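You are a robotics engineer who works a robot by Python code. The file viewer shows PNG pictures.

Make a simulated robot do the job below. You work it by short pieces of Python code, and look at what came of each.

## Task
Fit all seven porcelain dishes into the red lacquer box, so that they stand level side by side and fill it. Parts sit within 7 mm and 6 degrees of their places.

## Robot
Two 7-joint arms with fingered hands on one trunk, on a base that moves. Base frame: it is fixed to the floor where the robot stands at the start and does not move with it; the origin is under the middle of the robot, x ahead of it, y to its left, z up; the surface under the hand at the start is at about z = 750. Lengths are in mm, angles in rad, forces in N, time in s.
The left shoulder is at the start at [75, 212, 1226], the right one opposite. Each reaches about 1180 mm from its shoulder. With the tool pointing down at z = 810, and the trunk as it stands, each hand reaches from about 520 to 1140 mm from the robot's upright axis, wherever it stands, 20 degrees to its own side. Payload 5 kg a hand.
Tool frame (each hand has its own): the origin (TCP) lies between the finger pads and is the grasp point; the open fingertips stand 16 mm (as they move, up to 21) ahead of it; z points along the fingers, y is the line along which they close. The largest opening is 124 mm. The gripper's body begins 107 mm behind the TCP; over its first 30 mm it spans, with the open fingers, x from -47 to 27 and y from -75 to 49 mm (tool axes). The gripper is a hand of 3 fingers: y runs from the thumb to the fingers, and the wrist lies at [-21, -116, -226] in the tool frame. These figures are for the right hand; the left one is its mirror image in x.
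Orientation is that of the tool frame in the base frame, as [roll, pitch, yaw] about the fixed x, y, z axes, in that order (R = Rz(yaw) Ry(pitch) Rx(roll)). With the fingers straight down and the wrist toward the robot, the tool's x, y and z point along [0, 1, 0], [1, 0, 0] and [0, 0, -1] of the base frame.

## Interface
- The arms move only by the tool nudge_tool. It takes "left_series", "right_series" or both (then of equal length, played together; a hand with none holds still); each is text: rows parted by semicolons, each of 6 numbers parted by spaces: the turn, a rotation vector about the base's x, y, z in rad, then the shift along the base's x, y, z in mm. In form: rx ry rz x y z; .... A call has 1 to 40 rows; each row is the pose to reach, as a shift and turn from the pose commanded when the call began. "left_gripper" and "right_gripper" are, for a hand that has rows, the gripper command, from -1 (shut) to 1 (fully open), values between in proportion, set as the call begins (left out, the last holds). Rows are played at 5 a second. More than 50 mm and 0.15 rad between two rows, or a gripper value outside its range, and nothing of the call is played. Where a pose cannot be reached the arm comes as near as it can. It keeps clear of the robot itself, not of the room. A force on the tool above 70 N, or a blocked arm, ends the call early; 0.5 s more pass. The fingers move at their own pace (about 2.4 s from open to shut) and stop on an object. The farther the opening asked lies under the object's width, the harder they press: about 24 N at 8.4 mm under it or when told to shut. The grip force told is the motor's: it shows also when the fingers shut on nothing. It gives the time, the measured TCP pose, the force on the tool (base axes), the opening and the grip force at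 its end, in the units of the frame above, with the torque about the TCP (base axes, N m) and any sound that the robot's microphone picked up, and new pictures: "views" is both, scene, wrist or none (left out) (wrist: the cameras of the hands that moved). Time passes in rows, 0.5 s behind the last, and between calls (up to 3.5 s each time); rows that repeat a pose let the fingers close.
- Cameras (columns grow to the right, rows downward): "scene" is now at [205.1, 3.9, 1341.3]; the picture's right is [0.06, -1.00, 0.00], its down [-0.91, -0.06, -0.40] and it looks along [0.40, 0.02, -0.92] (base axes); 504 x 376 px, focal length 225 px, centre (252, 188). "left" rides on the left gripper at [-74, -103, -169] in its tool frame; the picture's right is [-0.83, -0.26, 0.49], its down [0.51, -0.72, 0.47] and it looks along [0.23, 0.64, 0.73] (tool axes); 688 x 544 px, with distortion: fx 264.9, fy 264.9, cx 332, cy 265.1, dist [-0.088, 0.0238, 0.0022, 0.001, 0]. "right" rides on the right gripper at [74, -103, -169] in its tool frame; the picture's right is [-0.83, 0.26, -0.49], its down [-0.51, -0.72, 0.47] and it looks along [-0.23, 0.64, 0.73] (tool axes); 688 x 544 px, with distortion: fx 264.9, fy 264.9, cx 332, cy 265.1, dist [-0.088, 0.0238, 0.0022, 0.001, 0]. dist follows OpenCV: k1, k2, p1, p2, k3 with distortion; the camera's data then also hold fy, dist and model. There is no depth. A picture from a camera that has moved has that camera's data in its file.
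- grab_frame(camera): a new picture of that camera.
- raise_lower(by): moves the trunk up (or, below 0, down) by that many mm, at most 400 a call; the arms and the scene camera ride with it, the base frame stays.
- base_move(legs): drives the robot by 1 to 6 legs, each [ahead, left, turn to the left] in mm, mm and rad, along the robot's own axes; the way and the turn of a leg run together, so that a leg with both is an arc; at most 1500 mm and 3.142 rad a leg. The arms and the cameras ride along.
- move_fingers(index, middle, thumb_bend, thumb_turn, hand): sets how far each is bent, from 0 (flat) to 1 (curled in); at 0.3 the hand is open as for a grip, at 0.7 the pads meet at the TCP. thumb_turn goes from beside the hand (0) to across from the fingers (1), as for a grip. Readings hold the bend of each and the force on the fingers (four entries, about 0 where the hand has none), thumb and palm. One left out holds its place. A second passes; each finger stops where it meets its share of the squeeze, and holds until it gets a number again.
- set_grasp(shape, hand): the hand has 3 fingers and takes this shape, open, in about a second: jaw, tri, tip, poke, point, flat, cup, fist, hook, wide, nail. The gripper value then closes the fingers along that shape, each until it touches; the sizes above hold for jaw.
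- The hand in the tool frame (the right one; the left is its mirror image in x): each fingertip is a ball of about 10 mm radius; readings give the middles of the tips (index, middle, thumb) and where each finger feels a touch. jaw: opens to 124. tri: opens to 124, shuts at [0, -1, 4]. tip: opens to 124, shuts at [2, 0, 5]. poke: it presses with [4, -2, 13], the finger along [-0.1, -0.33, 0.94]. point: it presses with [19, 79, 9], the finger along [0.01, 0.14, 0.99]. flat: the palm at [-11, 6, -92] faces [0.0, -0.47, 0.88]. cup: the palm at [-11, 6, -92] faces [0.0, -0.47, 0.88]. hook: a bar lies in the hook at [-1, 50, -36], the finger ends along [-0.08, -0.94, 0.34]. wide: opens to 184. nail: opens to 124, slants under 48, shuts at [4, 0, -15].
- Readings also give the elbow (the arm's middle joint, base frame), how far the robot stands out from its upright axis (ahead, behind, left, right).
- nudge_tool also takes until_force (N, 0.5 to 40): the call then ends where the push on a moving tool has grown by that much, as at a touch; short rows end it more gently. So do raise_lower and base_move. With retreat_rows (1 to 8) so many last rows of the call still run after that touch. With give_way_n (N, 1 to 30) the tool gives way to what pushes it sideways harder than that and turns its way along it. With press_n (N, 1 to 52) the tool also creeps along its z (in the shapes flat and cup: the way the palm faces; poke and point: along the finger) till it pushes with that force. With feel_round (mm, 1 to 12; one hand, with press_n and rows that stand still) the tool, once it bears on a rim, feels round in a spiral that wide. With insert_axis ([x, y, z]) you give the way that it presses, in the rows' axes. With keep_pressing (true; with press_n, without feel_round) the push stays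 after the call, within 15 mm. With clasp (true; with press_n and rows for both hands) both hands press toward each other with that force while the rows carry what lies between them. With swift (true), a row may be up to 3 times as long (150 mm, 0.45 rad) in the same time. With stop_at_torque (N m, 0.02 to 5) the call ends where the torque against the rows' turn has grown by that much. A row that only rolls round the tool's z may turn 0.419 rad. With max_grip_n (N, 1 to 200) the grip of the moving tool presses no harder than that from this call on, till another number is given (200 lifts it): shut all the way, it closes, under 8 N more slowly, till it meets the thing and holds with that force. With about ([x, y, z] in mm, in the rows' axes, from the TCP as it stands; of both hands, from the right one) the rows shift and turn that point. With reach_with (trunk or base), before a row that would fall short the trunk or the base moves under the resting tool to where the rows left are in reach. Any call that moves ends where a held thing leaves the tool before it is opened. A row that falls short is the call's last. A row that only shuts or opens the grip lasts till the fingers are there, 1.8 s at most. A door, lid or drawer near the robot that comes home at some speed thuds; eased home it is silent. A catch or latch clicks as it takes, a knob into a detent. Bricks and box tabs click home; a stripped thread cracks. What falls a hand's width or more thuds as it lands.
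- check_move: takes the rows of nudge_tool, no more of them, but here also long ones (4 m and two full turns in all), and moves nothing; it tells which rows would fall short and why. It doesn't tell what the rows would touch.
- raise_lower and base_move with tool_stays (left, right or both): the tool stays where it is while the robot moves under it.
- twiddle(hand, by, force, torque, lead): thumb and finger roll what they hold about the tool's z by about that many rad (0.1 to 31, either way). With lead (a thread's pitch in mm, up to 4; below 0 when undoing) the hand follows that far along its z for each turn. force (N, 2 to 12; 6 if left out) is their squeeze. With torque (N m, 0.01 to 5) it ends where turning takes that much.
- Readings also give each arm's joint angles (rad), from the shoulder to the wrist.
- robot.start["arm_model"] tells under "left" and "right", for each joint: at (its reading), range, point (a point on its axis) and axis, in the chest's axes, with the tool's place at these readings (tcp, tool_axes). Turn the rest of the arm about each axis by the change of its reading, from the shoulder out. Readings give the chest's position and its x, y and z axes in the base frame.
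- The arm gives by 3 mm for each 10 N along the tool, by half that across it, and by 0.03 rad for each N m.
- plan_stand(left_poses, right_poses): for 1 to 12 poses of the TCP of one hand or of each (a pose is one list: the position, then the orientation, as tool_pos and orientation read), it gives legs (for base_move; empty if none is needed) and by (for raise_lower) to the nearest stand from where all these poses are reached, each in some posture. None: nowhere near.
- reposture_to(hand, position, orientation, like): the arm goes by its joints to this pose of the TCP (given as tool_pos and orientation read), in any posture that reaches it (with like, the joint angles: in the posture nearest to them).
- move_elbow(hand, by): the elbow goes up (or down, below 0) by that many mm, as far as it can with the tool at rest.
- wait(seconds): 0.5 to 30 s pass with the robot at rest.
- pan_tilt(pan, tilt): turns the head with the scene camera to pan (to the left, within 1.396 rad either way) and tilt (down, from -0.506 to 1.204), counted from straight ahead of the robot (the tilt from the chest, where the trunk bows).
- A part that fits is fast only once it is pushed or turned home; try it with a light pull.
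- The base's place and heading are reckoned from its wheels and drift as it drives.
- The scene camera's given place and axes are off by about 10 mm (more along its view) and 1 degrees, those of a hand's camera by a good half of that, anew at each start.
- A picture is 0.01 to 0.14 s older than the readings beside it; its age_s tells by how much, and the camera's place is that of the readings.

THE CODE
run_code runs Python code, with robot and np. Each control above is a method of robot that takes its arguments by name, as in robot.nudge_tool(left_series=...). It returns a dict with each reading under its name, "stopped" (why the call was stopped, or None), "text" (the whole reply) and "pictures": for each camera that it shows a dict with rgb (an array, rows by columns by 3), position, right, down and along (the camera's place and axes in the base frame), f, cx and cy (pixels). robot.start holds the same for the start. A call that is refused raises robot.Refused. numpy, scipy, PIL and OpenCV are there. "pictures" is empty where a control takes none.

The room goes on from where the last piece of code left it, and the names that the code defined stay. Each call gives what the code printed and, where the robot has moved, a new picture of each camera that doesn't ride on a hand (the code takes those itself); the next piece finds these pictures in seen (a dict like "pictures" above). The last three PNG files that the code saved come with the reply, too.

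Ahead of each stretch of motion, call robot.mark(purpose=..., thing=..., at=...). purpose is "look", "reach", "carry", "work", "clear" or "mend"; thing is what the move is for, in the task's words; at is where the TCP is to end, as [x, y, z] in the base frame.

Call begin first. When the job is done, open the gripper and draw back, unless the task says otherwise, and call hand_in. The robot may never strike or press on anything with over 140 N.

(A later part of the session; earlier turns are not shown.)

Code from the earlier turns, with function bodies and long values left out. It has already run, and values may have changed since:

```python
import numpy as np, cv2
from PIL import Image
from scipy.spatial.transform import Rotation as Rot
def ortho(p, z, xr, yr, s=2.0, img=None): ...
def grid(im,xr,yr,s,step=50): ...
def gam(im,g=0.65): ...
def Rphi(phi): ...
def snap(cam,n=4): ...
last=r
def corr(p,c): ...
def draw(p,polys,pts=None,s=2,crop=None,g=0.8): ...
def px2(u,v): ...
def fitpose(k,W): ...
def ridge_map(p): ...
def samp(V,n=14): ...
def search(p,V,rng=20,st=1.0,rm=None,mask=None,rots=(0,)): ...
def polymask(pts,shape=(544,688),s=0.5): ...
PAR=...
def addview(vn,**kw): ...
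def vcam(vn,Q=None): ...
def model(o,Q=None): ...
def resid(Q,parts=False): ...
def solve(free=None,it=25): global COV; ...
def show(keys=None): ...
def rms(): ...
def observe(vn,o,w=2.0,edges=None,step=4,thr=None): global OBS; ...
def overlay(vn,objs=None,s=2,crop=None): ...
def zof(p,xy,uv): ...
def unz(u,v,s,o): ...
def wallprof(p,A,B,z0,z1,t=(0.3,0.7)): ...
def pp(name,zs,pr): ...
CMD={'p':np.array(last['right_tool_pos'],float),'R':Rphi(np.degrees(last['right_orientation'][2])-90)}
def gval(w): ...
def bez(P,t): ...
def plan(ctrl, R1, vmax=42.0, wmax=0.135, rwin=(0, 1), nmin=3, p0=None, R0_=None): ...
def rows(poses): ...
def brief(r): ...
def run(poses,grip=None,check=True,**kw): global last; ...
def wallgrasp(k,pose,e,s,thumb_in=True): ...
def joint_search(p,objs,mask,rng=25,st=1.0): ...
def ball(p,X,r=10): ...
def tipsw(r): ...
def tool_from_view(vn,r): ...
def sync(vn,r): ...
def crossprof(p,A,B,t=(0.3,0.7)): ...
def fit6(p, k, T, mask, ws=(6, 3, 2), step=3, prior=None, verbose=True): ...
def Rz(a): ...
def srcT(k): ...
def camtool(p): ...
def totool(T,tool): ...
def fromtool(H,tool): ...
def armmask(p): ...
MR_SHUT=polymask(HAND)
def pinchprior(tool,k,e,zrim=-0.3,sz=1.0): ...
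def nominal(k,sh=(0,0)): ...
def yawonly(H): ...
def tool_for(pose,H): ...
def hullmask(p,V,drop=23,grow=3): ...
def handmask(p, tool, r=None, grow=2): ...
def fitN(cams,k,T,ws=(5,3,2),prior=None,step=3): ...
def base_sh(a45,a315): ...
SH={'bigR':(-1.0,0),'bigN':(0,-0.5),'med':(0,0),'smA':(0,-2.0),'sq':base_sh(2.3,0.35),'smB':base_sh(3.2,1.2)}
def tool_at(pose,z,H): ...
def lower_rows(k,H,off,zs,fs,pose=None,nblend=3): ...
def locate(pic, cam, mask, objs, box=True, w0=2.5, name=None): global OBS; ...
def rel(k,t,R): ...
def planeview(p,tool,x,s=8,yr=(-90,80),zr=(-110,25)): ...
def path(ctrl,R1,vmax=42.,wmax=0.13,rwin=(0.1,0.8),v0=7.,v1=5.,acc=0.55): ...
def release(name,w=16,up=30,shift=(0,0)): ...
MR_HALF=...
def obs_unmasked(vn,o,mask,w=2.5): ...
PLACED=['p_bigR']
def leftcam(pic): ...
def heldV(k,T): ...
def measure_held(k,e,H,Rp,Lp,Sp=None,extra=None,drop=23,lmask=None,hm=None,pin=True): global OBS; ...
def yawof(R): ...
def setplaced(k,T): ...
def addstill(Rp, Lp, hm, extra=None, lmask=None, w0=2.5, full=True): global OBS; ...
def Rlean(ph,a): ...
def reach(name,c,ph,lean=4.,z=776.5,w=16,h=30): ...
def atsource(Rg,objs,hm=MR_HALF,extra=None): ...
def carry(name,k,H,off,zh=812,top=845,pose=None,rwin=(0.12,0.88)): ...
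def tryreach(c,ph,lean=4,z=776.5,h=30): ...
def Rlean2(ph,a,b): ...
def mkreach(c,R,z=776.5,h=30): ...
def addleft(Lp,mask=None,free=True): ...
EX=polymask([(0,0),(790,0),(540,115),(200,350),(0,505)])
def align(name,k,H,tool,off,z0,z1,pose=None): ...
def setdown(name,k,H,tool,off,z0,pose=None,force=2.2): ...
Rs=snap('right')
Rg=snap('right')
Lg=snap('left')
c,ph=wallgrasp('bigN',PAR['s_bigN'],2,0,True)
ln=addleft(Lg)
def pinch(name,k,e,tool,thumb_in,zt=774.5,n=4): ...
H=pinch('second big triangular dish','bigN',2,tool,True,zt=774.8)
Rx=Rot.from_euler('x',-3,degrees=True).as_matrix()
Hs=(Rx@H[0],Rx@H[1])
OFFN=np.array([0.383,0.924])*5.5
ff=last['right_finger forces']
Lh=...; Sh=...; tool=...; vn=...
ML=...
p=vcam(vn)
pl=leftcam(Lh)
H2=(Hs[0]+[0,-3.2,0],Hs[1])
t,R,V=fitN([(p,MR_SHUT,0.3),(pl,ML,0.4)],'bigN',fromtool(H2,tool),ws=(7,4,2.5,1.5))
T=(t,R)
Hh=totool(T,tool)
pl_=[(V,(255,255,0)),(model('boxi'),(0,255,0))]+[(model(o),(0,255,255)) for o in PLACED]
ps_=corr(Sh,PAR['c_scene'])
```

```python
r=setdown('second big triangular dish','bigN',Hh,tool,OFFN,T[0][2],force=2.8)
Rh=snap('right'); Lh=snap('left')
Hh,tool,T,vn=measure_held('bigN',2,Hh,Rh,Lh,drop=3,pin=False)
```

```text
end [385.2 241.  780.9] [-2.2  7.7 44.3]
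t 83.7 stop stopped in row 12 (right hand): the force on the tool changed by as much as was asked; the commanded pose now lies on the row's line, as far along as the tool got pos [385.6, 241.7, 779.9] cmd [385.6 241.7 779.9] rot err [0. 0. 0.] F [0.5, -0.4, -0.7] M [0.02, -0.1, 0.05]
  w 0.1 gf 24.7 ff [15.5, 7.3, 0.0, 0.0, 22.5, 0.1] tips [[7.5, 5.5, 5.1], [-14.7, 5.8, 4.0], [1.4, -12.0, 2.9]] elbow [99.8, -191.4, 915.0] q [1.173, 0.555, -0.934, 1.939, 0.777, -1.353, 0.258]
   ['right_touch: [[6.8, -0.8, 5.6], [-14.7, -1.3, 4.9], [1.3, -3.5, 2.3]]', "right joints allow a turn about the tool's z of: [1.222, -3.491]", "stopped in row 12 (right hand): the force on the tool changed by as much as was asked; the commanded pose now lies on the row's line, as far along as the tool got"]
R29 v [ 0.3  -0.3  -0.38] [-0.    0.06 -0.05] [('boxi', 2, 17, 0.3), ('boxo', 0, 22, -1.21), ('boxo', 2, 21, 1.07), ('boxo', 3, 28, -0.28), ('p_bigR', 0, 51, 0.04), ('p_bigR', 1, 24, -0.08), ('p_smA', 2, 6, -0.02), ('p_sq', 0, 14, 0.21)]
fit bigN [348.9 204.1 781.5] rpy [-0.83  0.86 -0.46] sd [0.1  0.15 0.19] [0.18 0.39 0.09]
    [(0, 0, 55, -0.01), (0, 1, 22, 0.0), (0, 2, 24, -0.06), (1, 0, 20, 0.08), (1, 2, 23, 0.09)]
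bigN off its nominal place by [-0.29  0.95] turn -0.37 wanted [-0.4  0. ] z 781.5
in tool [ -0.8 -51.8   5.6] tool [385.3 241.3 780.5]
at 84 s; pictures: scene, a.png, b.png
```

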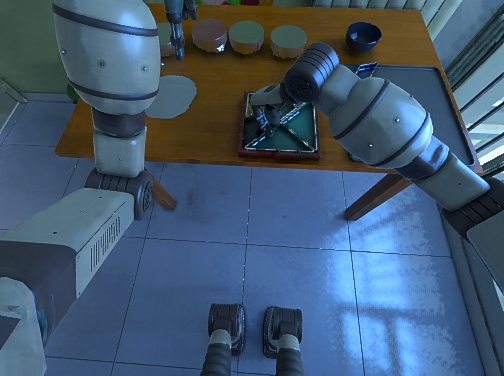

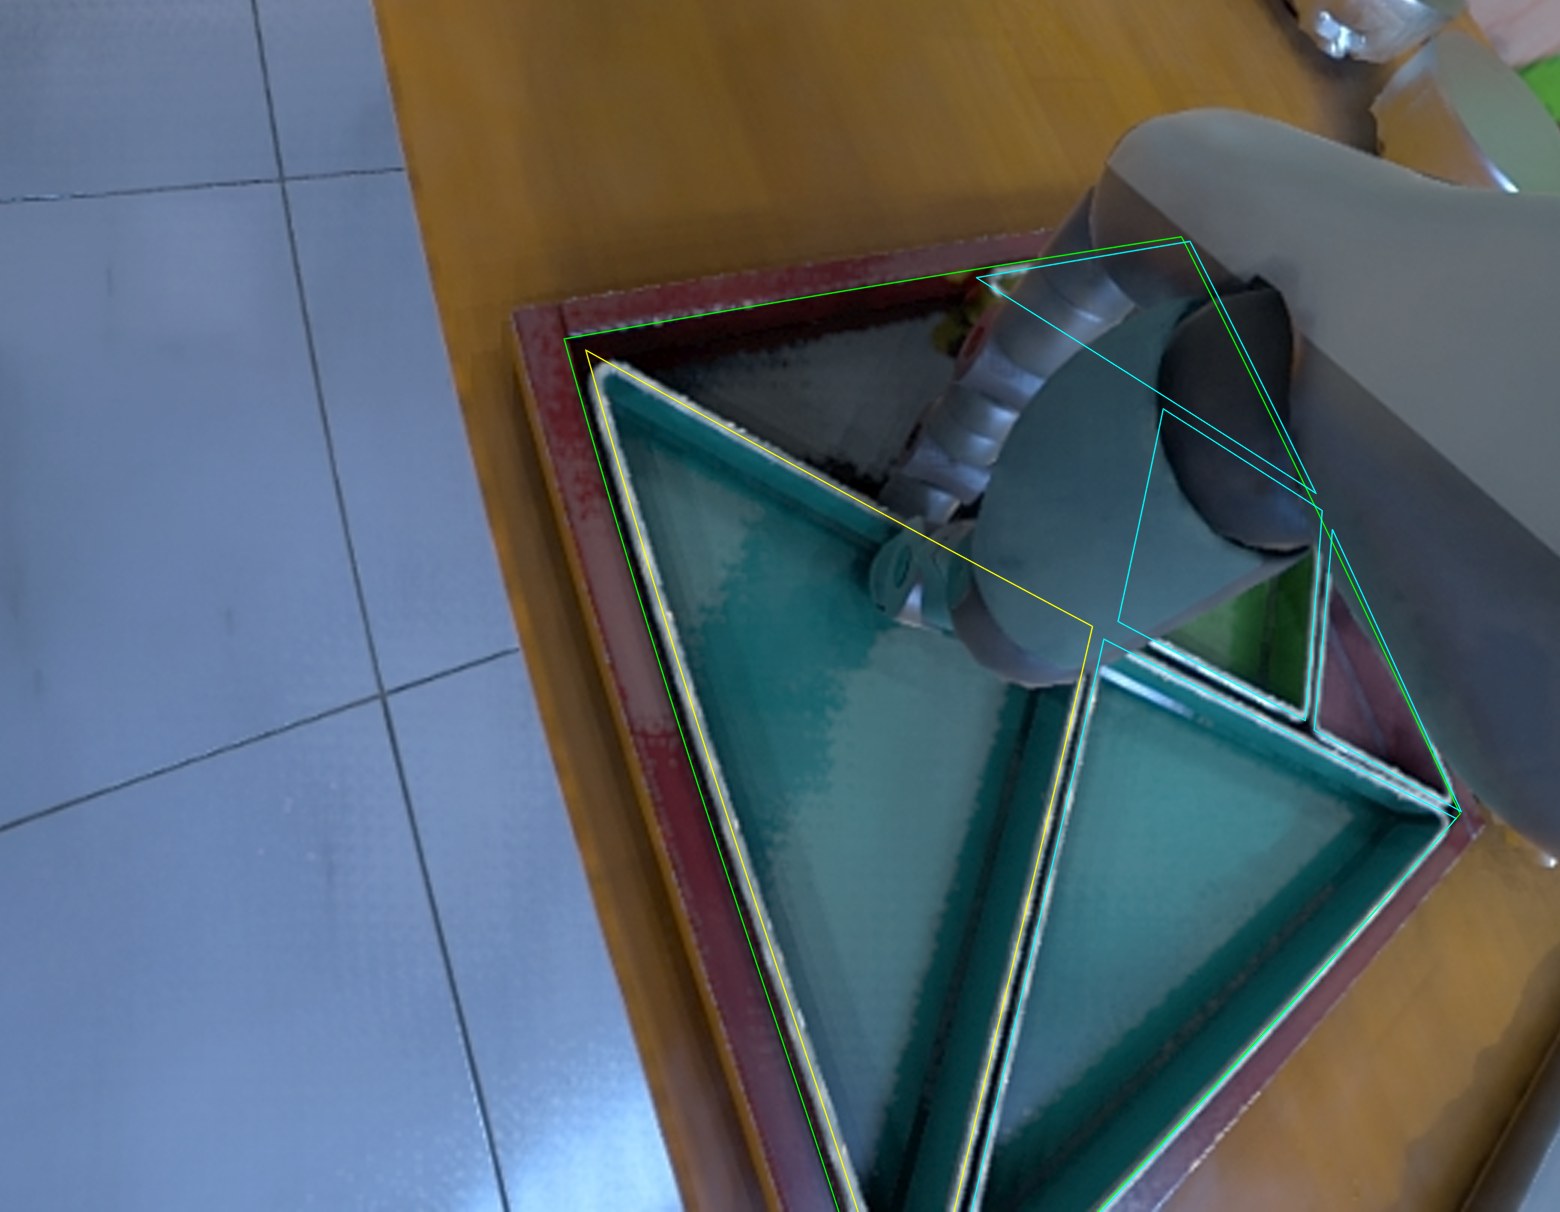

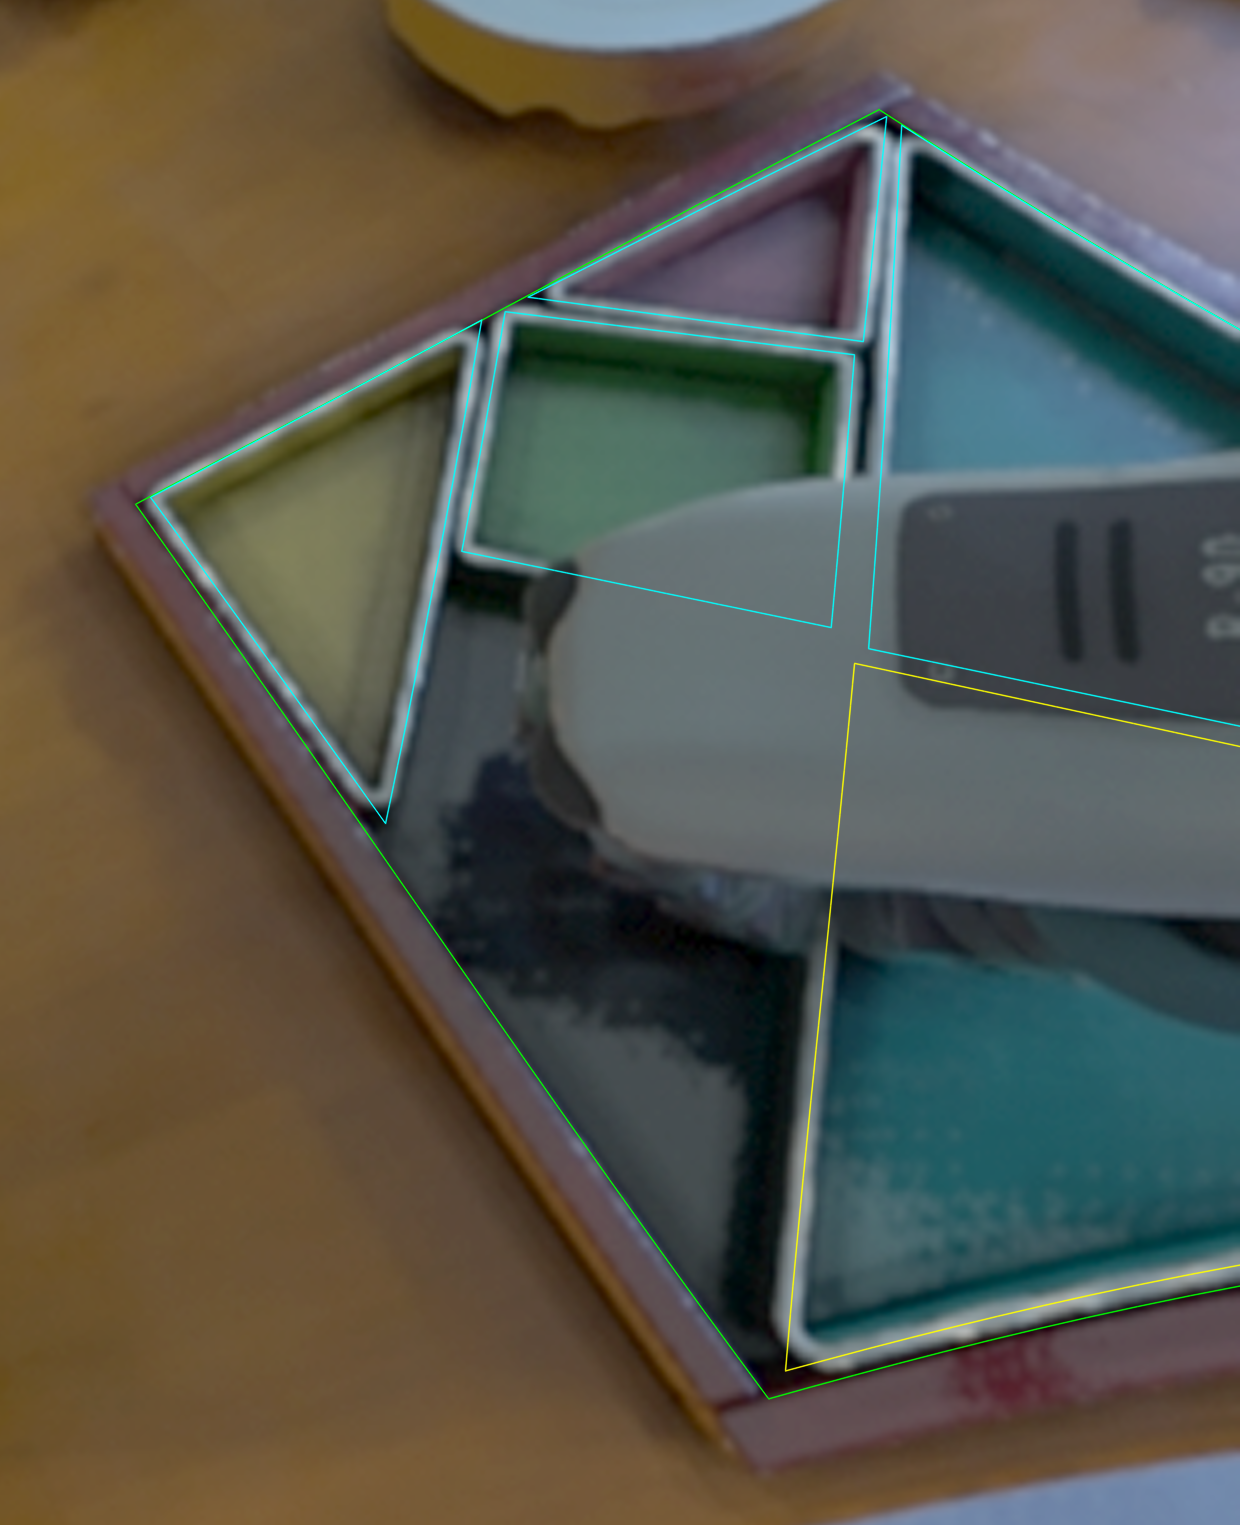

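```python
CMD['p'],CMD['R']=tool
Rd=Rz(np.radians(0.35)); c3=T[0]; g=c3+Rd@(CMD['p']-c3)+[-0.2,-1.4,0]
robot.mark(purpose='carry',thing='second big triangular dish',at=[float(v) for v in g])
r=run([((CMD['p']+g)/2,Rz(np.radians(0.17))@CMD['R']),(g,Rd@CMD['R'])],check=False)
setplaced('bigN',(T[0]+[-0.2,-1.4,0],Rd@T[1]))
r=release('second big triangular dish',w=17)
Rs=snap('right'); Ls=snap('left')
vn,tool=addstill(Rs,Ls,MR_HALF); CMD['p'],CMD['R']=tool
overlay(vn,PLACED+['boxi'],s=4,crop=(170,230,520,544)).save('a.png')
# tray rim near the pink triangle, from earlier pictures
for nm,v_ in [('b','RB'),('c','R9')]:
    xr=(300,460); yr=(-100,20); im=grid(gam(ortho(vcam(v_),763,xr,yr,6.0)),xr,yr,6.0,20)
    Image.fromarray(im).save(nm+'.png')
print(model('smB').round(1),vcam('RB')['position'].round(0),vcam('R9')['position'].round(0))
```

```text
t 84.5 stop None pos [385.1, 239.5, 781.1] cmd [384.8 240.1 780.5] rot err [ 0.16  0.14 -0.58] F [0.0, 0.9, -0.5] M [0.02, -0.12, 0.04]
  w 0.1 gf 23.9 ff [15.7, 7.1, 0.0, 0.0, 22.6, 0.0] tips [[7.5, 5.5, 5.1], [-14.7, 5.8, 4.0], [1.4, -12.0, 2.9]] elbow [99.0, -194.9, 915.7] q [1.173, 0.557, -0.932, 1.939, 0.778, -1.351, 0.257]
   ['right_touch: [[6.6, -0.7, 5.9], [-15.4, -1.1, 4.7], [1.1, -3.9, 2.8]]', "right joints allow a turn about the tool's z of: [1.222, -3.491]"]
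t 87.1 stop None pos [385.3, 240.2, 810.9] cmd [384.8 240.1 810.5] rot err [ 0.12  0.18 -0.52] F [0.1, -1.0, -0.2] M [-0.03, 0.0, 0.02]
  w 17.5 gf 0.0 ff [0.0, 0.0, 0.0, 0.0, 0.0, 0.0] tips [[7.9, 18.1, 5.6], [-15.9, 18.0, 4.9], [0.6, -19.5, 3.4]] elbow [105.2, -195.8, 924.5] q [1.203, 0.557, -0.913, 1.967, 0.808, -1.401, 0.272]
   ["right joints allow a turn about the tool's z of: [2.443, -3.491]"]
bigR off its nominal place by [-1.93 -0.52] turn 0.19 wanted [-1.  0.] z 781.1
med off its nominal place by [ 1.37 -1.14] turn 0.19 wanted [0 0] z 781.1
smA off its nominal place by [-0.03 -2.9 ] turn -1.31 wanted [ 0.2 -2.3] z 781.1
sq off its nominal place by [ 1.42 -1.61] turn -0.13 wanted [ 0.7 -2. ] z 781.1
bigN off its nominal place by [-0.69 -1.2 ] turn -0.45 wanted [-0.4  0. ] z 781.1
R30 [-0.33 -1.19  0.08] box [ 4.22505e+02  2.03034e+02 -1.00000e-03]
[[333.8 -26.1 774.7]
 [373.6 -83.6 774.7]
 [431.  -43.9 774.7]] [ 325.   41. 1152.] [ 401. -182.  943.]
at 87 s; pictures: scene, a.png, b.png, c.png
```

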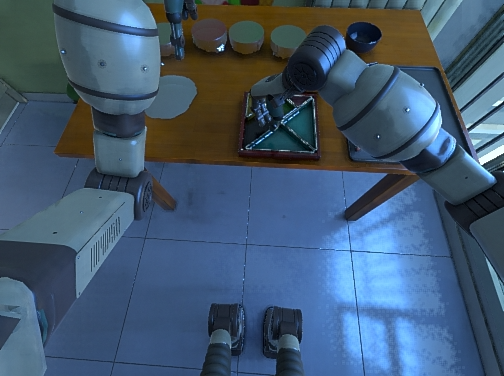

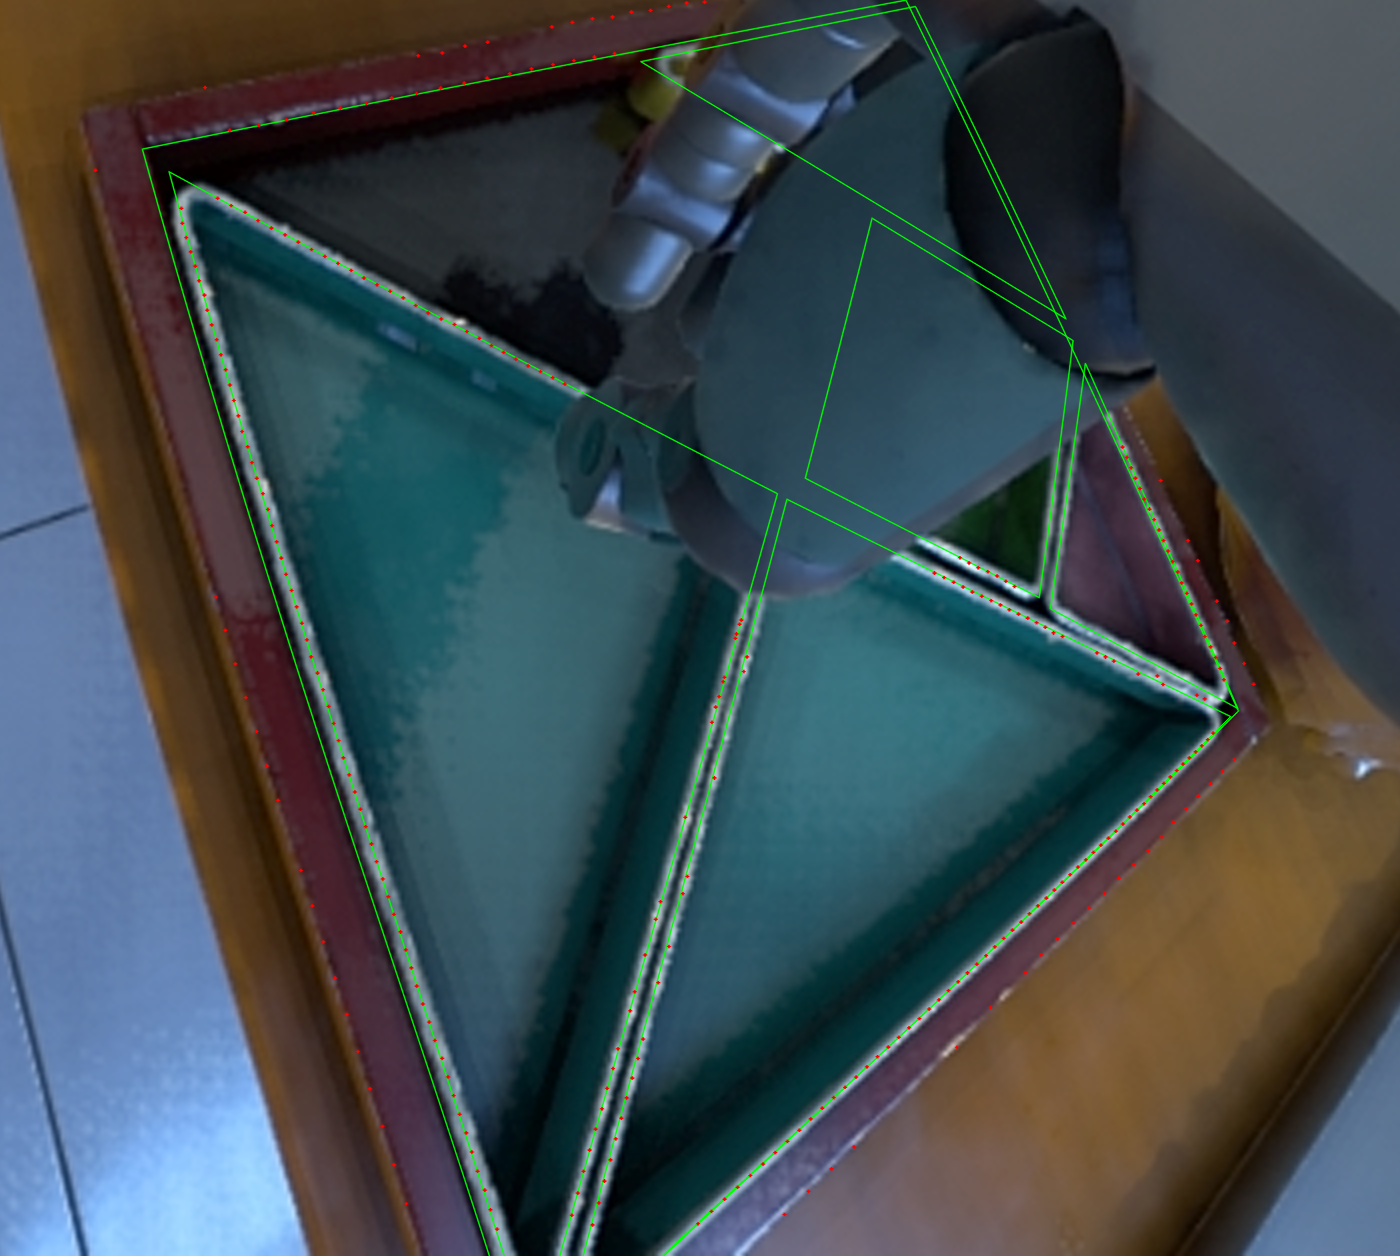

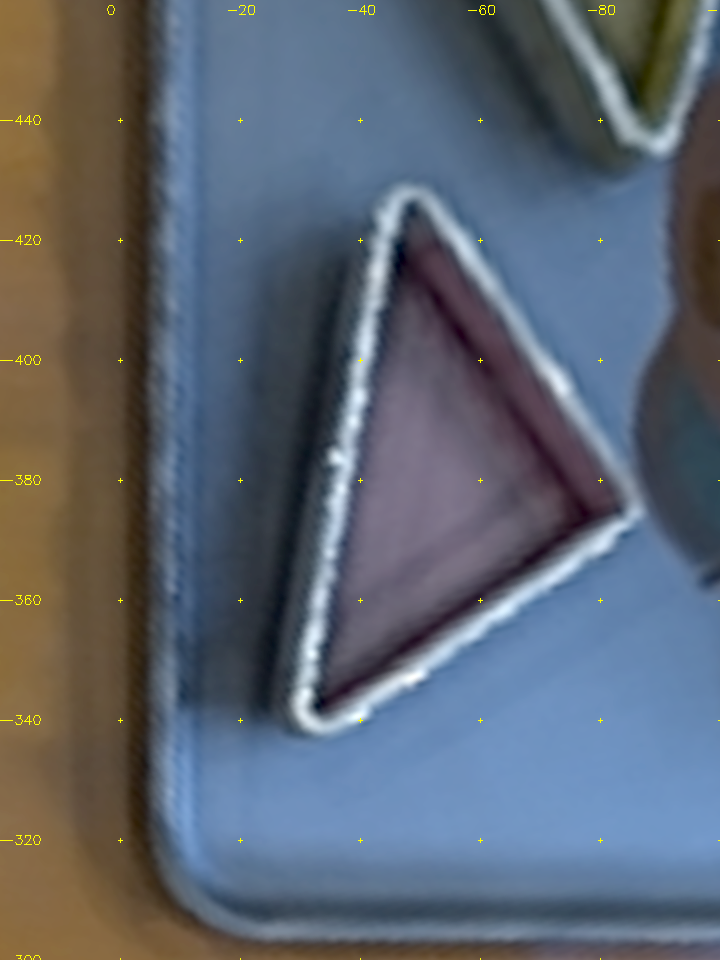

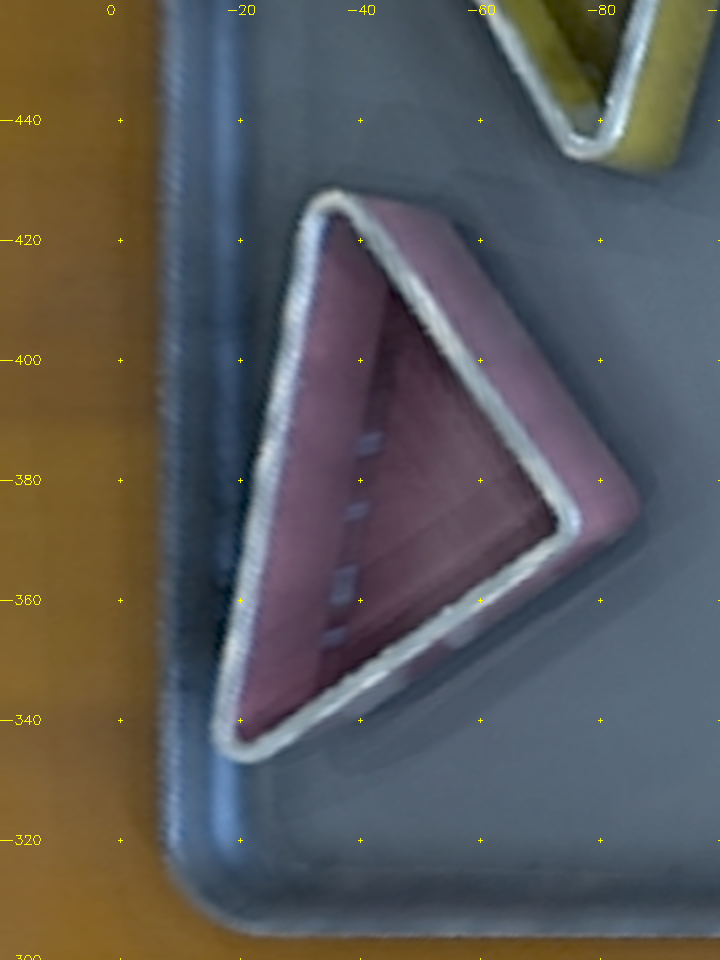

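```python
c,ph=wallgrasp('smB',PAR['s_smB'],2,0,True); print(c,ph)
c=c-Rphi(ph)[:2,1]*1.2
r=reach('left small pink triangular dish',c,ph,lean=3,z=777.3,w=15)
Rg=snap('right'); Lg=snap('left')
Image.fromarray(draw(corr(Rg,PAR['c_right']),[(model('smB'),(255,255,0))],None,2,None,0.7)).save('a.png')
ln=addleft(Lg)
vn,tool=atsource(Rg,['smB','p_bigR','p_bigN']); show(['s_smB'])
c,ph=wallgrasp('smB',PAR['s_smB'],2,0,True); print('wall in tool',(tool[1].T@(np.r_[c,PAR['zr'][0]]-tool[0])).round(2),tool[0].round(1))
```

```text
[382.42676128 -34.9858502 ] 79.65078824188689
12 rows; side offsets near the rim [0.3 0.  0. ]
t 89.9 stop None pos [381.7, -36.4, 776.0] cmd [382.2 -36.2 777.3] rot err [0.03 0.11 0.12] F [0.3, 0.2, -0.4] M [-0.01, -0.02, 0.01]
  w 15.8 gf 0.0 ff [0.0, 0.1, 0.0, 0.0, 0.0, 0.0] tips [[8.2, 17.4, 5.4], [-15.9, 17.2, 4.9], [0.1, -18.0, 3.2]] elbow [-21.2, -349.6, 997.4] q [1.012, 0.99, -0.67, 1.752, 1.642, -1.18, -0.995]
   ["right joints allow a turn about the tool's z of: [2.443, -2.443]"]
L31 [ 0.102 -0.14  -0.205 -0.    -0.    -0.001] [ 0.088 -0.152  0.113 -0.    -0.    -0.   ] [('boxi', 2, 17, -0.28), ('boxo', 0, 3, 0.7), ('boxo', 1, 35, 0.41), ('boxo', 2, 28, -0.72), ('p_bigR', 0, 21, 0.02), ('p_bigR', 1, 34, -0.11), ('p_med', 0, 43, -0.27), ('p_med', 1, 29, 0.03), ('p_med', 2, 28, 0.13), ('p_smA', 0, 28, -0.32), ('p_smA', 2, 12, 0.0), ('p_sq', 0, 20, -0.28), ('p_sq', 2, 18, -0.18), ('p_sq', 3, 20, 0.06), ('p_bigN', 0, 20, 0.03), ('p_bigN', 2, 44, 0.1)]
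bigR off its nominal place by [-1.93 -0.52] turn 0.19 wanted [-1.  0.] z 781.1
med off its nominal place by [ 1.39 -1.11] turn 0.18 wanted [0 0] z 781.1
smA off its nominal place by [-0.04 -2.9 ] turn -1.31 wanted [ 0.2 -2.3] z 781.1
sq off its nominal place by [ 1.42 -1.59] turn -0.12 wanted [ 0.7 -2. ] z 781.1
bigN off its nominal place by [-0.69 -1.15] turn -0.43 wanted [-0.4  0. ] z 781.1
R32 [ 0.55 -0.18  0.59] [('smB', 0, 18, 0.15), ('smB', 2, 7, -0.07), ('p_bigR', 0, 27, 0.05), ('p_bigR', 1, 7, 0.64), ('p_bigR', 2, 37, 1.12), ('p_bigN', 0, 64, 0.05), ('p_bigN', 1, 41, 0.99), ('p_bigN', 2, 42, -0.13)]
s_smB     [379.54 -50.75 -10.35] +- [0.09 0.07 0.15]
wall in tool [-0.14  1.72  1.12] [382.  -36.7 775.8]
at 90 s; pictures: scene, a.png
```

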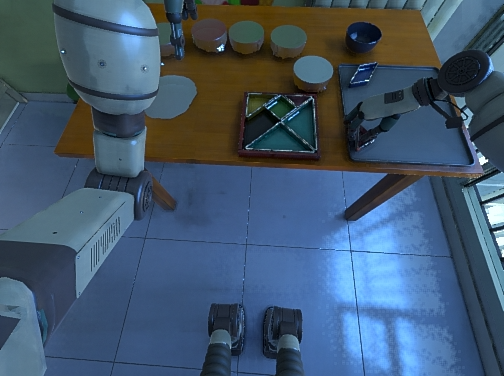

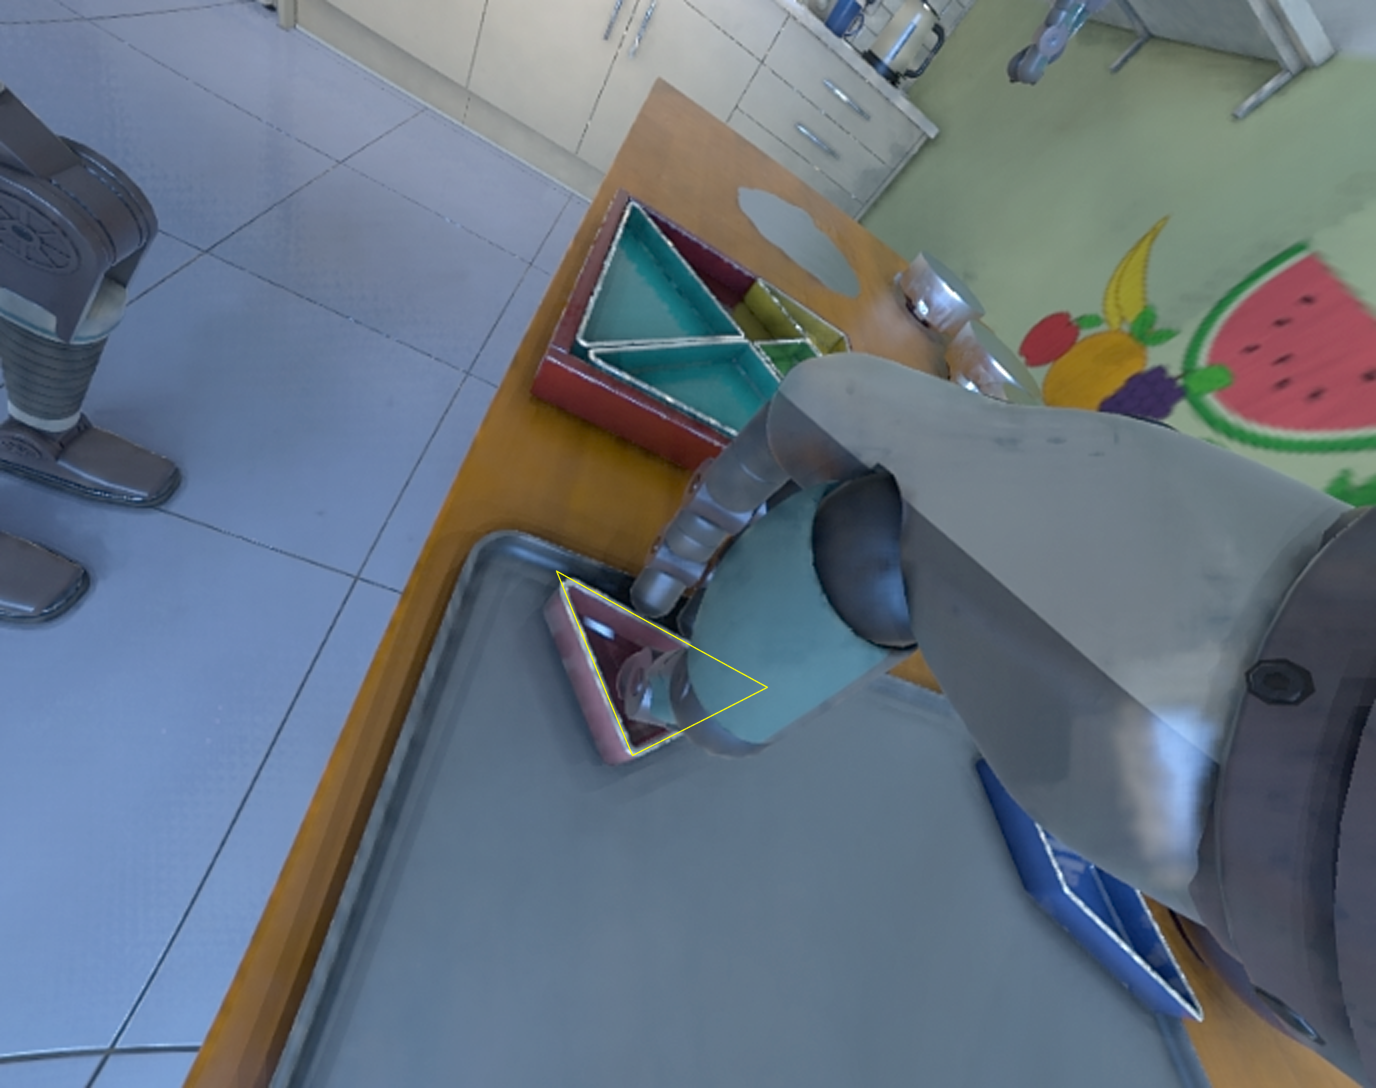

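```python
def pinch(name,k,e,tool,thumb_in,zt=774.5,n=4,**kw):
    c,ph=wallgrasp(k,PAR['s_'+k],e,0,thumb_in); w=tool[1].T@(np.r_[c,PAR['zr'][0]]-tool[0])
    CMD['p'],CMD['R']=tool; g=tool[0]+tool[1][:,1]*(w[1]+0.3); g[2]=zt
    robot.mark(purpose='reach',thing=name,at=[float(v) for v in g])
    r=run([(g,CMD['R'])]*n,grip=0,check=False,**kw)
    return totool(srcT(k),(g,CMD['R']))
H=pinch('left small pink triangular dish','smB',2,tool,True,zt=775.6,max_grip_n=12); print(H[0].round(1))
SH['smB']=base_sh(2.7,1.8); OFFB=np.array([0,4.])
ff=last['right_finger forces']
if ff[4]>6 and ff[0]>2 and ff[1]>1:
    r=carry('left small pink triangular dish','smB',H,OFFB,zh=811,top=842)
    Rh=snap('right'); Lh=snap('left'); Sh=snap('scene')
    Image.fromarray(draw(Rh,[],None,2,None,0.7)).save('c.png')
    Hh,tool,T,vn=measure_held('smB',2,H,Rh,Lh)
```

```text
t 91.2 stop None pos [382.1, -34.6, 775.5] cmd [382.3 -34.7 775.6] rot err [-0.01  0.02 -0.17] F [0.2, 1.1, 0.5] M [0.0, -0.02, 0.01]
  w 0.7 gf 12.1 ff [6.5, 2.8, 0.0, 0.0, 9.3, 0.1] tips [[7.8, 7.3, 5.6], [-15.4, 8.3, 4.6], [0.5, -10.6, 2.1]] elbow [-20.2, -351.5, 997.7] q [1.012, 0.988, -0.67, 1.754, 1.639, -1.178, -0.991]
   ['left_mean force: [-0.06, -0.04, 0.04]', 'right_mean force: [-0.03, 0.13, 0.23]', 'right_touch: [[7.6, 0.5, 3.8], [-16.1, 0.2, 3.7], [-0.3, -3.5, 4.1]]', "right joints allow a turn about the tool's z of: [2.443, -2.443]"]
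[ -0.1 -16.3   0. ]
14 rows [(0, 783), (2, 798), (15, 816), (44, 828), (79, 834), (114, 836), (150, 837), (185, 837), (218, 835), (245, 832), (267, 828), (282, 824), (292, 817), (294, 812)]
t 94.4 stop None pos [423.4, 258.5, 811.9] cmd [423.1 256.8 811.9] rot err [ 0.33  0.02 -0.01] F [-0.1, -0.7, -0.7] M [0.0, 0.02, 0.01]
  w 0.1 gf 11.6 ff [7.0, 3.5, 0.0, 0.0, 10.2, 0.1] tips [[8.9, 6.6, 5.2], [-15.4, 7.4, 3.7], [1.3, -11.3, 2.3]] elbow [137.9, -177.8, 944.5] q [1.286, 0.518, -0.897, 1.686, 1.386, -1.283, -0.73]
   ['right_touch: [[9.6, 0.5, 4.4], [-15.9, 1.0, 4.4], [1.3, -3.5, 2.4]]', "right joints allow a turn about the tool's z of: [2.094, -2.618]"]
R33 v [ 0.16 -0.85 -0.8 ] [-0.04  0.07 -0.07] [('boxi', 2, 14, 0.07), ('boxo', 1, 23, 0.07), ('boxo', 2, 14, 0.47), ('boxo', 3, 21, 0.06), ('p_bigR', 1, 27, 0.07), ('p_bigR', 2, 31, -0.48), ('p_med', 0, 6, -0.28), ('p_med', 1, 22, -0.23), ('p_smA', 0, 14, -0.26), ('p_smA', 1, 17, -0.06), ('p_sq', 0, 20, -0.14), ('p_sq', 1, 20, -0.04), ('p_sq', 2, 18, -0.25), ('p_sq', 3, 16, -0.18), ('p_bigN', 0, 61, -0.03), ('p_bigN', 1, 33, -0.67), ('p_bigN', 2, 44, 0.05)]
fit smB [423.6 240.8 812. ] rpy [ 2.   -0.88  1.19] sd [0.18 0.22 0.57] [0.96 0.98 0.45]
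    [(0, 0, 15, 0.05), (0, 1, 7, 0.16), (0, 2, 7, -0.02), (1, 0, 6, 0.15), (1, 2, 4, 0.19)]
smB off its nominal place by [1.08 1.07] turn 1.27 wanted [ 0.6 -3.2] z 812.0
in tool [ -0.5 -16.9  -0.2] tool [423.1 257.7 812.7]
at 94 s; pictures: scene, c.png, a.png, b.png
```

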